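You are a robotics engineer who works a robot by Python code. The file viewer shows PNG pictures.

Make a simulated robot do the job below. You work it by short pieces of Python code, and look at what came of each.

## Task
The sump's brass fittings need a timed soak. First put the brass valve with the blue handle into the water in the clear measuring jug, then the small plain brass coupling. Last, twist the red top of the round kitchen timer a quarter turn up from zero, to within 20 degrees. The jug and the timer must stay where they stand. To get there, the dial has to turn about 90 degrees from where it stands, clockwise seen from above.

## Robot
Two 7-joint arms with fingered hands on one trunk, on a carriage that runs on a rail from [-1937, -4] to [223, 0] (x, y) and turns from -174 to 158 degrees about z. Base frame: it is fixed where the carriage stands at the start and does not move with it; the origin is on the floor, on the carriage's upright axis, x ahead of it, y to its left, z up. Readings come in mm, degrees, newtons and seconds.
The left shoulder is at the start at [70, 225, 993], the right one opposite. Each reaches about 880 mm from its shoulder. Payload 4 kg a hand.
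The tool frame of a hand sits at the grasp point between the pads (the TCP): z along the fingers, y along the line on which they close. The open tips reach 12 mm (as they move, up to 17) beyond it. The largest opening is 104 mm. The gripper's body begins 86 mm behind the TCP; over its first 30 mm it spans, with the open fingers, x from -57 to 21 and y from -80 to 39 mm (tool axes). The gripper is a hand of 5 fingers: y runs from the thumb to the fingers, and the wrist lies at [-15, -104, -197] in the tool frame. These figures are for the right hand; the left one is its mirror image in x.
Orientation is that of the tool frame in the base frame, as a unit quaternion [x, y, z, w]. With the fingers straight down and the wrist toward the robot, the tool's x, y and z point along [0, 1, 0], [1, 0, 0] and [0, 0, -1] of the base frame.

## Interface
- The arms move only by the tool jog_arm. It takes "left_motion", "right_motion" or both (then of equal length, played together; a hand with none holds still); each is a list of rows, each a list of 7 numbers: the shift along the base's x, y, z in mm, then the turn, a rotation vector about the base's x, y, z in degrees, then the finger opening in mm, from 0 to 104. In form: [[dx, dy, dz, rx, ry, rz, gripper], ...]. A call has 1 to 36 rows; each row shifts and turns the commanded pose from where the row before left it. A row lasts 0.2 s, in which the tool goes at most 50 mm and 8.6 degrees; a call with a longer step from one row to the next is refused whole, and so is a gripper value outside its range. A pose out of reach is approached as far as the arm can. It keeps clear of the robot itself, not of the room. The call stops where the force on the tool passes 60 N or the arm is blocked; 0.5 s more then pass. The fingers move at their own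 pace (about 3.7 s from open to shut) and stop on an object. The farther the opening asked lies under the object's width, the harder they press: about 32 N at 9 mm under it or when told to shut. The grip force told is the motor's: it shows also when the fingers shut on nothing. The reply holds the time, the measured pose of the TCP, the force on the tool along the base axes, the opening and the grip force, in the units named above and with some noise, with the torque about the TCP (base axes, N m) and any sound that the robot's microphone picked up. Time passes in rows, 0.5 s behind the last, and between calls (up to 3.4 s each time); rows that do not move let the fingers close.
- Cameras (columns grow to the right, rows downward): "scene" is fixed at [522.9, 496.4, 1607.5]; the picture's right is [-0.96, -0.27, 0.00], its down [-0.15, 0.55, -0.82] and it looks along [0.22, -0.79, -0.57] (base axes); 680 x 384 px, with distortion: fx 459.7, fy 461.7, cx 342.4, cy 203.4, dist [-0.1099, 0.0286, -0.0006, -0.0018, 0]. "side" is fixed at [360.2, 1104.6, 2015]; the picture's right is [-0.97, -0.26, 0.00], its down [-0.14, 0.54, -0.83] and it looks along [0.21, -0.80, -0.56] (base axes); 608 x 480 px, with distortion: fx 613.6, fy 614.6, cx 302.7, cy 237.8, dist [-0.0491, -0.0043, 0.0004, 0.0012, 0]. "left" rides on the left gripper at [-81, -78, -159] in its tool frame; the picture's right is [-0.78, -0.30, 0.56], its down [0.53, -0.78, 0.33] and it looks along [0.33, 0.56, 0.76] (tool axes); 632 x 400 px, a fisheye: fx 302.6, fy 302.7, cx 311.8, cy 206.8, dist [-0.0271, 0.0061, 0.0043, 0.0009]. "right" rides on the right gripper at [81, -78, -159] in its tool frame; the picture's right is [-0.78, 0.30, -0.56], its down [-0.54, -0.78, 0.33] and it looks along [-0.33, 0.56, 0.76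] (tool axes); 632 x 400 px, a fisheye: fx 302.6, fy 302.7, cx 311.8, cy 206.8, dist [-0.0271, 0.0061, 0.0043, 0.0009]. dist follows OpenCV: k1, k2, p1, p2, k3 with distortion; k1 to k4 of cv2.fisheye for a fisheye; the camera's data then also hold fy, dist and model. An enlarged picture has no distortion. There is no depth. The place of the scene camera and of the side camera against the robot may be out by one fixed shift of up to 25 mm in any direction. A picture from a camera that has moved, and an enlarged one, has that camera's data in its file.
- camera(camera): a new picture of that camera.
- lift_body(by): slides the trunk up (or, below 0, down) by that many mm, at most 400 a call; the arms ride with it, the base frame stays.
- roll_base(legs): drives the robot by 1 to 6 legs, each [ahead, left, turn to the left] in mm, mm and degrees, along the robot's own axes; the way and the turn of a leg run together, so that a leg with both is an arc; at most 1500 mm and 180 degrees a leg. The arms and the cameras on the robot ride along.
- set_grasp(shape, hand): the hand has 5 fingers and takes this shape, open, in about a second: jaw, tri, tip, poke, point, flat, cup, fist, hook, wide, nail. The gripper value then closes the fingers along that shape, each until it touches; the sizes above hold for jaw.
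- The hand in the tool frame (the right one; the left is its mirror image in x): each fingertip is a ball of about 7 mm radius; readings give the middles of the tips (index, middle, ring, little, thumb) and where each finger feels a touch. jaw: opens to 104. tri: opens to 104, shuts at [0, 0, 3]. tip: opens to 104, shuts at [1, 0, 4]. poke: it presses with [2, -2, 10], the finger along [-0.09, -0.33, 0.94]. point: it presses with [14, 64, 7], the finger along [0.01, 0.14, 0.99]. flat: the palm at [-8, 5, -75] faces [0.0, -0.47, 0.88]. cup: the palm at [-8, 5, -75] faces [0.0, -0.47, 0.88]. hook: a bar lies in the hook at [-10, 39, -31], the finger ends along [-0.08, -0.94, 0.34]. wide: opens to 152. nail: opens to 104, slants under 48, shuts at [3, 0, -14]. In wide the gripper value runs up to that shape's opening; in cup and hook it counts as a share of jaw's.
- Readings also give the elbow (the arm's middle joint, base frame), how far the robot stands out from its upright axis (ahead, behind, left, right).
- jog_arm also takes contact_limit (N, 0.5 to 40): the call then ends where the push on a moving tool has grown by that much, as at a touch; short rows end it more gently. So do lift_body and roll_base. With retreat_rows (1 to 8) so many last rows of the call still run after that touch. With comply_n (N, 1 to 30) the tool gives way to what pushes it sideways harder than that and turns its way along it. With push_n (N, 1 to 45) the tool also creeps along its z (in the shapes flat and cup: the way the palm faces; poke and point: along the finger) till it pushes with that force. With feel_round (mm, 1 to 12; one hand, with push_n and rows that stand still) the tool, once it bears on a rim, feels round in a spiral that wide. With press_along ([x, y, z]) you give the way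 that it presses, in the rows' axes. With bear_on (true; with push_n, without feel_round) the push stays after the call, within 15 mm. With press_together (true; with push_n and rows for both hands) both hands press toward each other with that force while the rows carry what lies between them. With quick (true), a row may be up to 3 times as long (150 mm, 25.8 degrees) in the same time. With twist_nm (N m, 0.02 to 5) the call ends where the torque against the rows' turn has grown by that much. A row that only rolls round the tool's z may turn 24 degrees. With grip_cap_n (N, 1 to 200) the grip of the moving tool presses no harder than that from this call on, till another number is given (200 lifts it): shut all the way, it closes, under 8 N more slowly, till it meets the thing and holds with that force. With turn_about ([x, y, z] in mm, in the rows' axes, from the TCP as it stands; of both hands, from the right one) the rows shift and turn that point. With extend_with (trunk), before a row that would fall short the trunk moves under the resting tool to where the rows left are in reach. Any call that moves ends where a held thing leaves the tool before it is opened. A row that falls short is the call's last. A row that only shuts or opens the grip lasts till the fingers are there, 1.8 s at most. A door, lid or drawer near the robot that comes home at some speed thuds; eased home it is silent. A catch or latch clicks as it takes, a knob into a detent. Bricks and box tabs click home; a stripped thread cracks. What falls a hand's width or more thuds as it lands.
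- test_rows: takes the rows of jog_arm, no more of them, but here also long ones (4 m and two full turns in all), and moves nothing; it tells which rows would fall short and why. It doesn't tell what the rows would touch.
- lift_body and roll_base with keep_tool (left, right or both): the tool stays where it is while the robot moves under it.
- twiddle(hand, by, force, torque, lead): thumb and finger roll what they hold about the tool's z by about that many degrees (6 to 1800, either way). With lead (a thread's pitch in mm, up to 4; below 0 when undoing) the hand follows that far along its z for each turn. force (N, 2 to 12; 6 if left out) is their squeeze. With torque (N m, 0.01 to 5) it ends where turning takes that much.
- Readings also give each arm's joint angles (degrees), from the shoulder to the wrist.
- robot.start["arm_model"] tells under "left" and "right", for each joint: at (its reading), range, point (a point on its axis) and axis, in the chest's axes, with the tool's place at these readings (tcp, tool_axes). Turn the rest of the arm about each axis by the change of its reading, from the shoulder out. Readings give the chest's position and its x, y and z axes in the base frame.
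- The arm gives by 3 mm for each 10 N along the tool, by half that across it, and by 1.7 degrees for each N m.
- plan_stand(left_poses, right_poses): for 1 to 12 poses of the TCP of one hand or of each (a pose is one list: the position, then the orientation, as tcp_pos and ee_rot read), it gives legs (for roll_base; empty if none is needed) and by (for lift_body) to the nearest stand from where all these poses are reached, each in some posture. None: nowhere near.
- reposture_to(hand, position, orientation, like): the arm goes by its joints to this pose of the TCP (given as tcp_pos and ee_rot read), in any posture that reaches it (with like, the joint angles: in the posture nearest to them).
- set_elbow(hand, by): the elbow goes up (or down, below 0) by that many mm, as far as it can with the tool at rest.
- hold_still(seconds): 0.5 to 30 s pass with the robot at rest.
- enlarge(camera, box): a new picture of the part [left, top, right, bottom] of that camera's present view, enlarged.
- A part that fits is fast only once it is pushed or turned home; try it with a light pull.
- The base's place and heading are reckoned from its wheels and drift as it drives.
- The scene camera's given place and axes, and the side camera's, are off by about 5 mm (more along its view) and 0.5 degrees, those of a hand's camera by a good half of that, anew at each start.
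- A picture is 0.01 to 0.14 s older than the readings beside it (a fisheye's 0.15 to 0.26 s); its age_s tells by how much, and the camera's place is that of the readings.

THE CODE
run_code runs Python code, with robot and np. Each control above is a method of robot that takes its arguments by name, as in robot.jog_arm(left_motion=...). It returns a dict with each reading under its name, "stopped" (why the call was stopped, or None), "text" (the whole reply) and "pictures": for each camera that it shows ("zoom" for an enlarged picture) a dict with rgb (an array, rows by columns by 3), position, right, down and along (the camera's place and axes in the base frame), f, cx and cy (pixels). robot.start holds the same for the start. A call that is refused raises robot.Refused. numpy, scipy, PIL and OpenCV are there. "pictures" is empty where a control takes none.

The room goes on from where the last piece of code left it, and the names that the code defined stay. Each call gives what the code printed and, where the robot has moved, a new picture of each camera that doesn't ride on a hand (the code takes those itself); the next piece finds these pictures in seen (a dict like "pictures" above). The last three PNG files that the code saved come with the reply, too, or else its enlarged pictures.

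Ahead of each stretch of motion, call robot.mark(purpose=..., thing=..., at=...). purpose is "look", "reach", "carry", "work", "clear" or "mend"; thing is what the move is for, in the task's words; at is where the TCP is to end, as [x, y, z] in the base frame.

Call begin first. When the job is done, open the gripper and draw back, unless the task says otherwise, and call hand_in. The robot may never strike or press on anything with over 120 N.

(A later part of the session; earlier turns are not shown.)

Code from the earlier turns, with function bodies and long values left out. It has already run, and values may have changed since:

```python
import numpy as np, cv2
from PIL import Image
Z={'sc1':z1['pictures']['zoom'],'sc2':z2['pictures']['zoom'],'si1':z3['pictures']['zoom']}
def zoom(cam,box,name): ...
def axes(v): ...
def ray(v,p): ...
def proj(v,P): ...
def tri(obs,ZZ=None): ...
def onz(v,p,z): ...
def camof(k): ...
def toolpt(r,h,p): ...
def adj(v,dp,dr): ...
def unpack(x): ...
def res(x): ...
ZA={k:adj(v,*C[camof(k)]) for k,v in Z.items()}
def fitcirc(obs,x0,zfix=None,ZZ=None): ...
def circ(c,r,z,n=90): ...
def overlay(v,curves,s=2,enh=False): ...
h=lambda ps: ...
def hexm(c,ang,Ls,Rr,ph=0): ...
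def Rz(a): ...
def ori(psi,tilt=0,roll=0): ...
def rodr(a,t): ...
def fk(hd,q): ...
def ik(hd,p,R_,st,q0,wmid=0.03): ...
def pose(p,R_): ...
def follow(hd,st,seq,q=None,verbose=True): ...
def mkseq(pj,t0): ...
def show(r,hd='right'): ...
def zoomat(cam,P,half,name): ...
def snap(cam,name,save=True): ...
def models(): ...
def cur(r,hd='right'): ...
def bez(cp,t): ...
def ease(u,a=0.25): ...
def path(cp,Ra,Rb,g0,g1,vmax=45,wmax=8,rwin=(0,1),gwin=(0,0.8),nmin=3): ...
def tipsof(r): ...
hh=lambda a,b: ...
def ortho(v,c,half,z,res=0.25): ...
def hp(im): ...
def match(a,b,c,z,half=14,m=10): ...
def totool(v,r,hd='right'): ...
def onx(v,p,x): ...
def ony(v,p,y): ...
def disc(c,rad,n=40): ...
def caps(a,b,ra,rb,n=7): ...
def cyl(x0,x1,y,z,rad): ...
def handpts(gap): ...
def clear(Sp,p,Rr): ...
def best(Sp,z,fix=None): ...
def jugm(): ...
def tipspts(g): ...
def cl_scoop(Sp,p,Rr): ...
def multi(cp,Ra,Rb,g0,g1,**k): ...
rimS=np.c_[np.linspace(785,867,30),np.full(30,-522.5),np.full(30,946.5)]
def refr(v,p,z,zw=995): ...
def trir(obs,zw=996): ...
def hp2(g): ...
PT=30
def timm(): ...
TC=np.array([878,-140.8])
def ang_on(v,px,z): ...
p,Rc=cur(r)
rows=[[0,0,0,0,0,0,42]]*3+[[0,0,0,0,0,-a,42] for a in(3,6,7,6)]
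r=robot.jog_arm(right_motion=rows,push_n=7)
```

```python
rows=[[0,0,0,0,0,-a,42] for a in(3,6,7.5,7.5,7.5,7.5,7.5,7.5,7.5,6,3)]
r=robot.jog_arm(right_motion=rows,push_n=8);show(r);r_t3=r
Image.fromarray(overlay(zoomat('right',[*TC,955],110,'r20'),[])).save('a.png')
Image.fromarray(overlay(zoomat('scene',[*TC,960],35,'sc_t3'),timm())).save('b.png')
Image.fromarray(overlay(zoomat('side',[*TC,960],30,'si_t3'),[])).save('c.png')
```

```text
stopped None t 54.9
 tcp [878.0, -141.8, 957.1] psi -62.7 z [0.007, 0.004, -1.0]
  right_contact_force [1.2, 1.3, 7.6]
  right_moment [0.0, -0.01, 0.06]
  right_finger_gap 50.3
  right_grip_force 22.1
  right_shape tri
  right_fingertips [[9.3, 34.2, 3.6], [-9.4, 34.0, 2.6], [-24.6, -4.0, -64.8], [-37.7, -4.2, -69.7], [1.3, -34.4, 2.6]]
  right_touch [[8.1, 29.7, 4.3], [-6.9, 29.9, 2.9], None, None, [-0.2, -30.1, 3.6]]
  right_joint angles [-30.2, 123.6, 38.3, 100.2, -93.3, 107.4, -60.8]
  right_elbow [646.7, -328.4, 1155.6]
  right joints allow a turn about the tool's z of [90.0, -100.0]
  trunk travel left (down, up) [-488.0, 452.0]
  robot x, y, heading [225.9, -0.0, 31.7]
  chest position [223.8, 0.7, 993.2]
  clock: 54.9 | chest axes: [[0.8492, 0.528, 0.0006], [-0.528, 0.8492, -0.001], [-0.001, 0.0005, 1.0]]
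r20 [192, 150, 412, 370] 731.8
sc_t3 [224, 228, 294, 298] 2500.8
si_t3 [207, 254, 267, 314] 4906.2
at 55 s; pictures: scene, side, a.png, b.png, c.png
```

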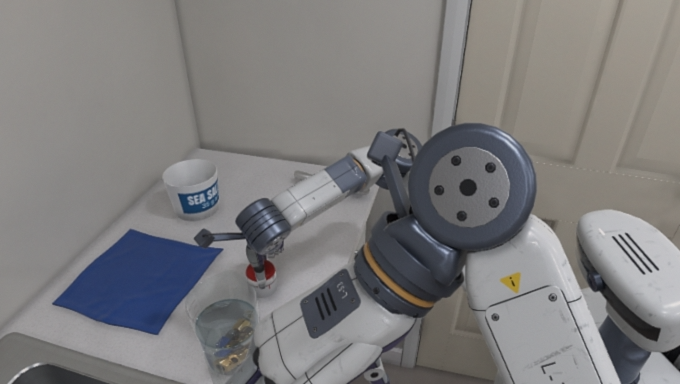

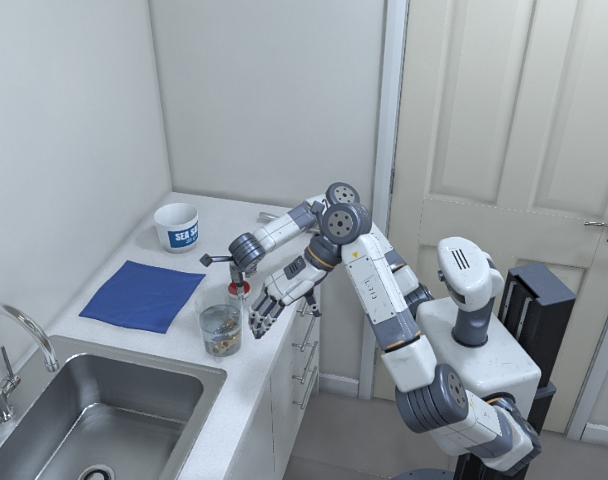

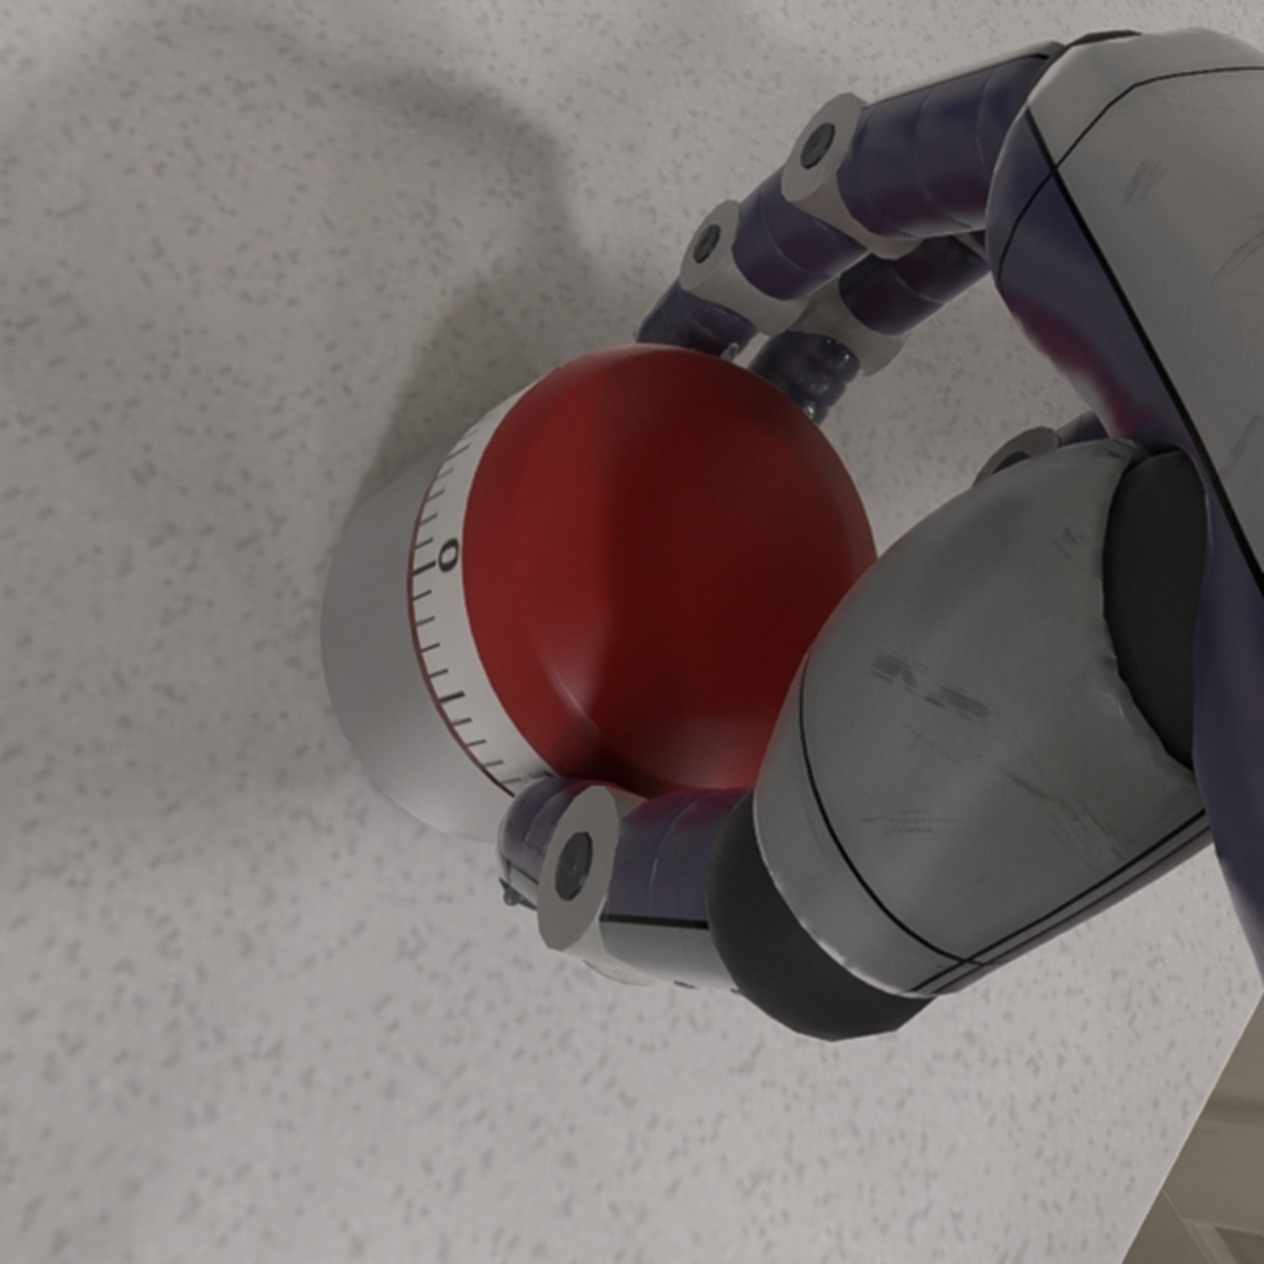

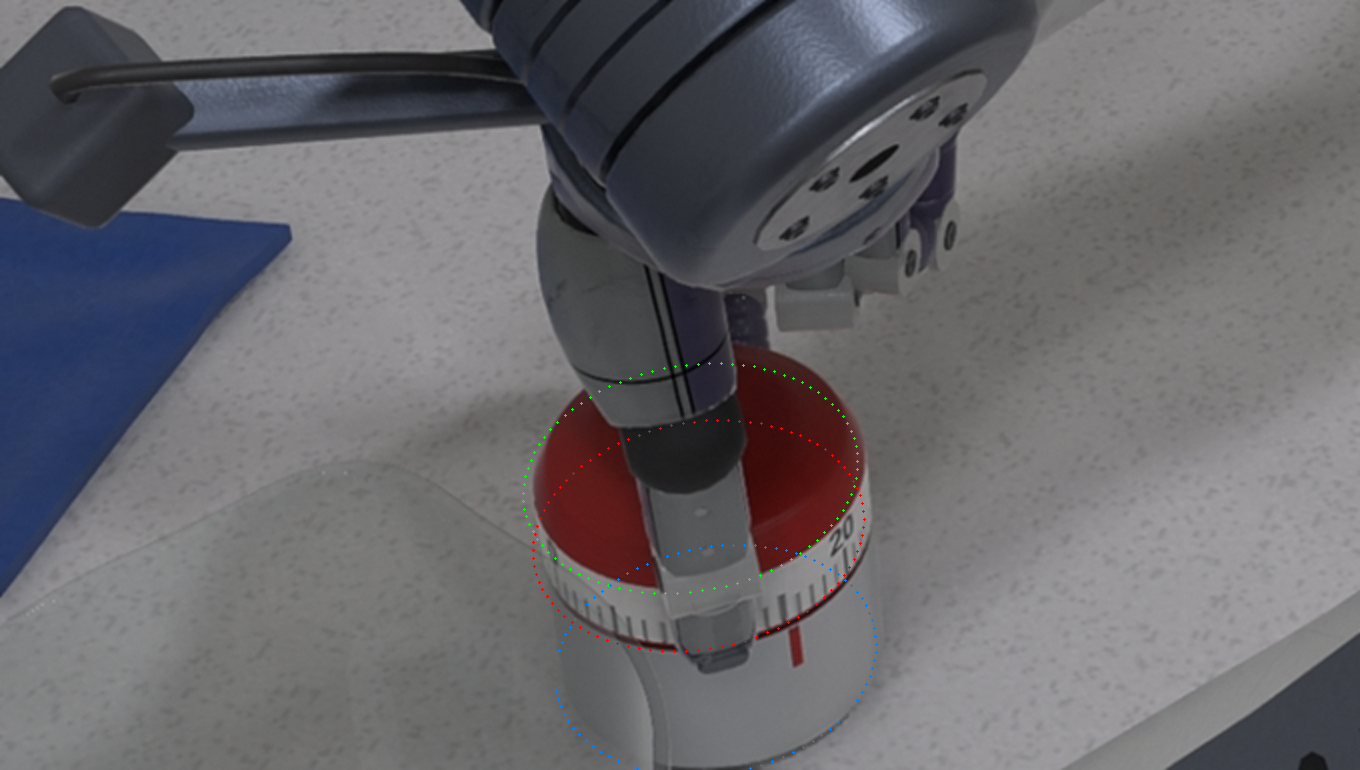

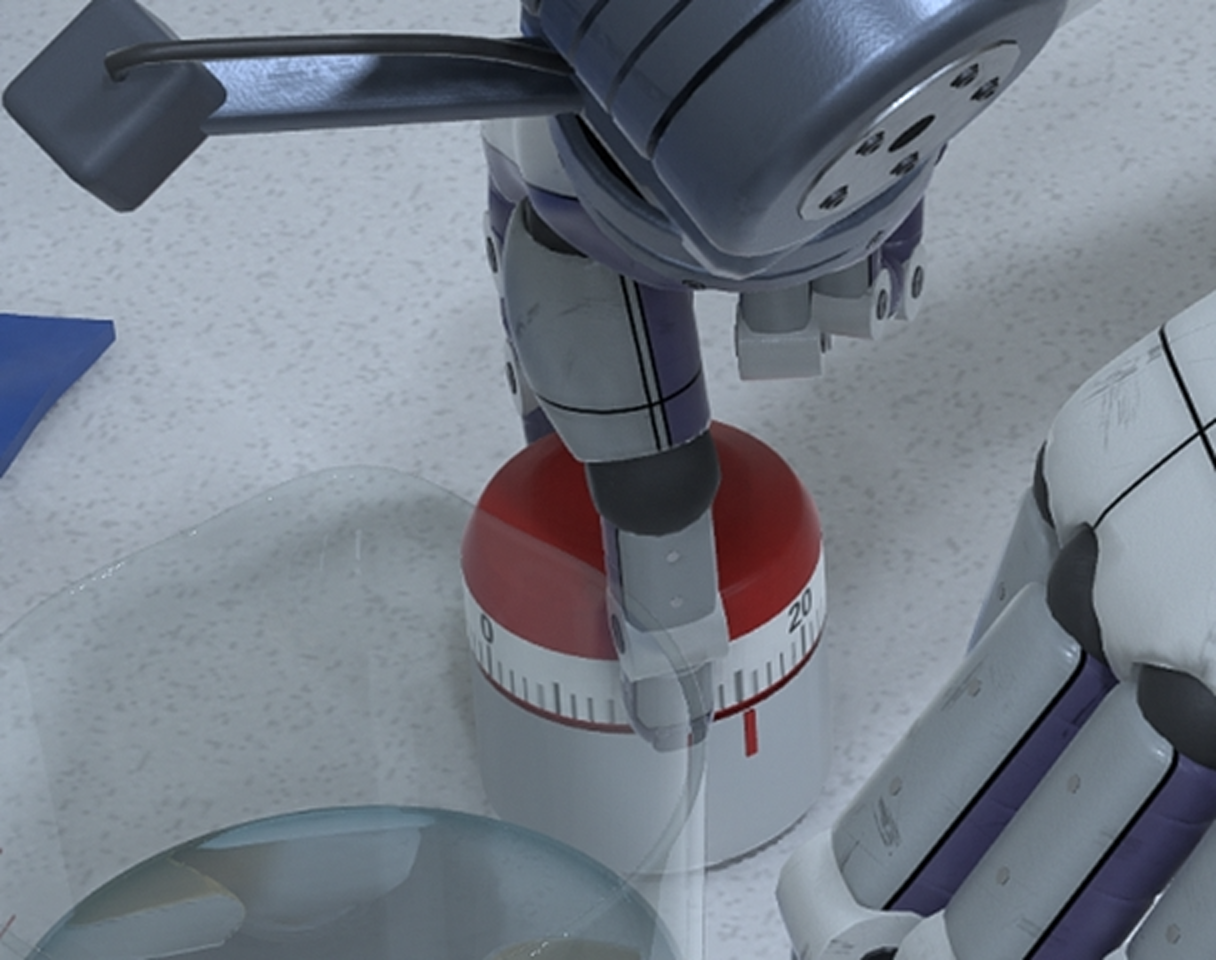

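```python
p,Rc=cur(r);end=np.array([790,-200,1130.])
rows2,Pn=path([p,p+[0,0,70],p+[0,0,130],end],Rc,ori(-35),78,78,vmax=32,rwin=(0.3,1))
rows=[[0,0,2,0,0,0,78],[0,0,0,0,0,0,78],[0,0,0,0,0,0,78],[0,0,0,0,0,0,78],[0,0,0,0,0,0,78]]+rows2
t=robot.test_rows(right_motion=rows);print(t['text']);assert t['text'].startswith('every row')
robot.mark(purpose='clear',thing='red top of the round kitchen timer',at=end.tolist())
r=robot.jog_arm(right_motion=rows);show(r)
a=robot.enlarge(camera='scene',box=[230,250,295,305])['pictures']['zoom']
b=robot.enlarge(camera='side',box=[170,265,290,370])['pictures']['zoom']
c=robot.enlarge(camera='side',box=[205,195,335,275])['pictures']['zoom']
Image.fromarray(np.hstack([Z['sc3']['rgb'],a['rgb']])).save('a.png')
Image.fromarray(np.hstack([Z['si2']['rgb'],b['rgb']])).save('b.png')
Image.fromarray(overlay(snap('right','R9',0),jugm()+timm()+[rimS])).save('c.png')
```

```text
every row is in reach
right fingertips at the last pose, as now bent (base frame): [[823.0, -212.0, 1124.0], [813.0, -227.0, 1126.0], [773.0, -218.0, 1194.0], [765.0, -227.0, 1199.0], [762.0, -179.0, 1126.0]]
stopped None t 58.3
 tcp [788.9, -200.6, 1128.1] psi -35.1 z [-0.004, -0.002, -1.0]
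  right_contact_force [-0.9, -0.3, 0.9]
  right_moment [0.0, -0.04, 0.03]
  right_finger_gap 78.1
  right_grip_force 0.1
  right_shape tri
  right_fingertips [[9.3, 45.3, 3.9], [-9.6, 45.2, 3.6], [-25.2, -6.6, -56.0], [-36.1, -8.2, -61.8], [-0.7, -47.8, 3.5]]
  right_joint angles [14.2, 131.7, 15.9, 102.7, -78.7, 101.9, -101.9]
  right_elbow [500.5, -382.8, 1220.0]
  right joints allow a turn about the tool's z of [50.0, -70.0]
  trunk travel left (down, up) [-488.0, 452.0]
  robot x, y, heading [225.9, -0.0, 31.7]
  chest position [224.6, 0.4, 993.1]
  clock: 58.3 | chest axes: [[0.8492, 0.528, -0.0001], [-0.528, 0.8492, -0.0002], [0.0, 0.0002, 1.0]]
at 58 s; pictures: scene, side, a.png, b.png, c.png
```

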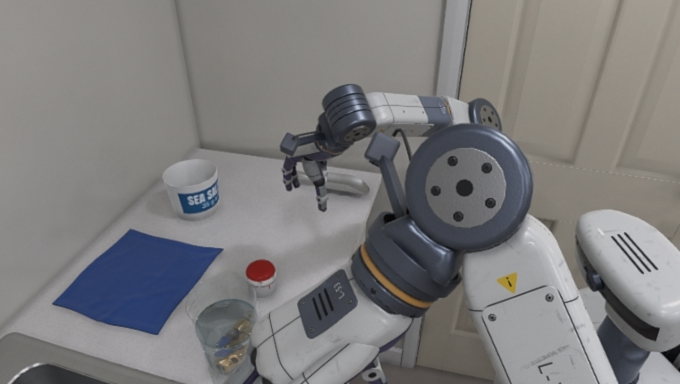

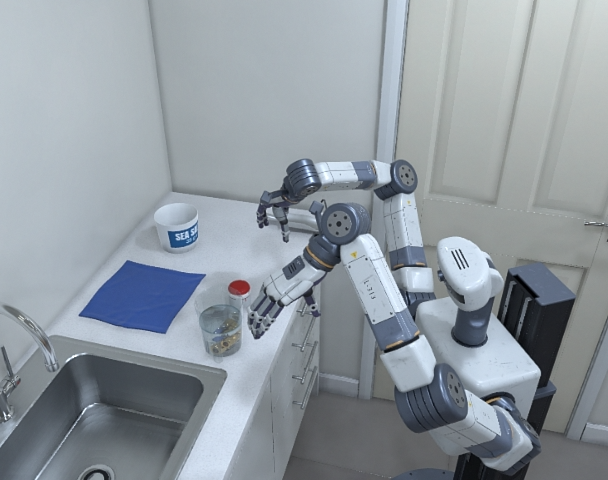

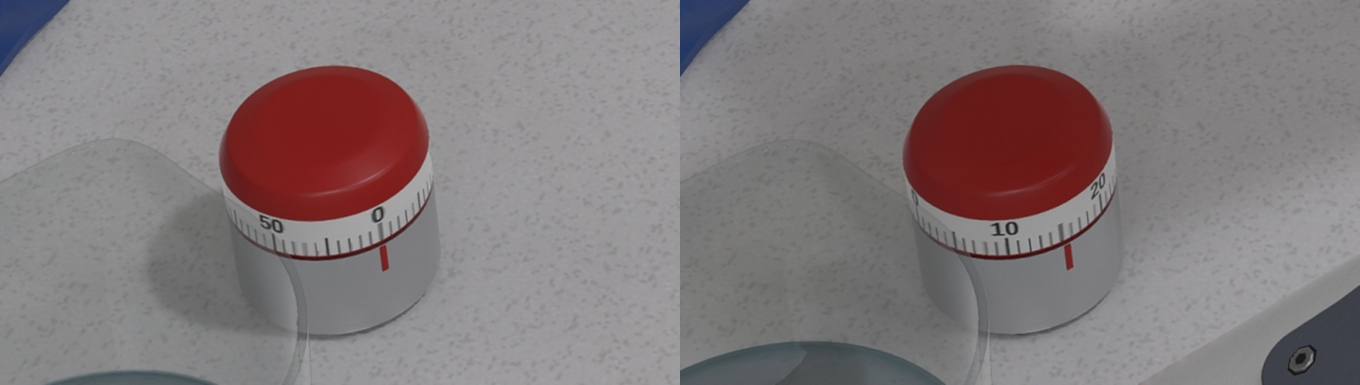

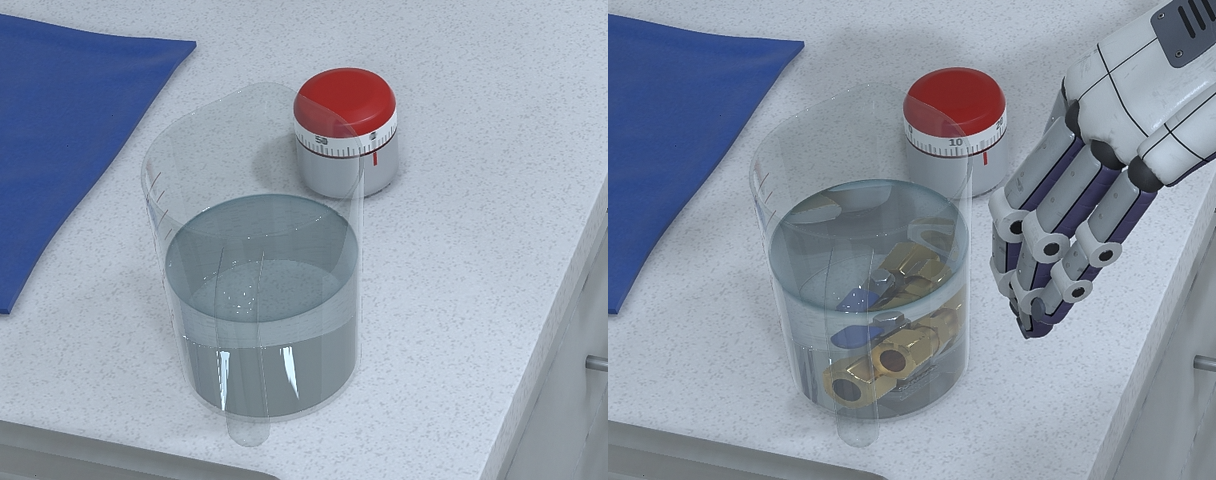

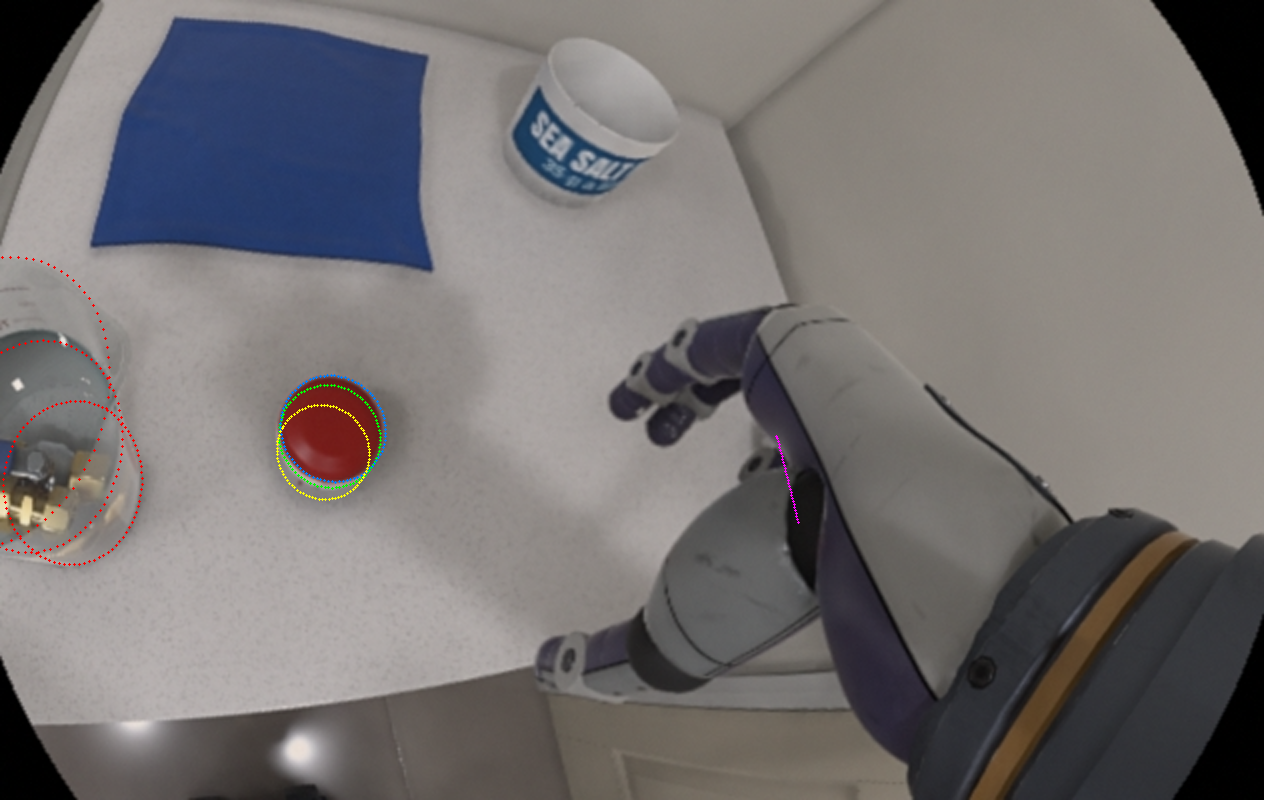

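Request:
hand_in()

```text
Handed in.
```

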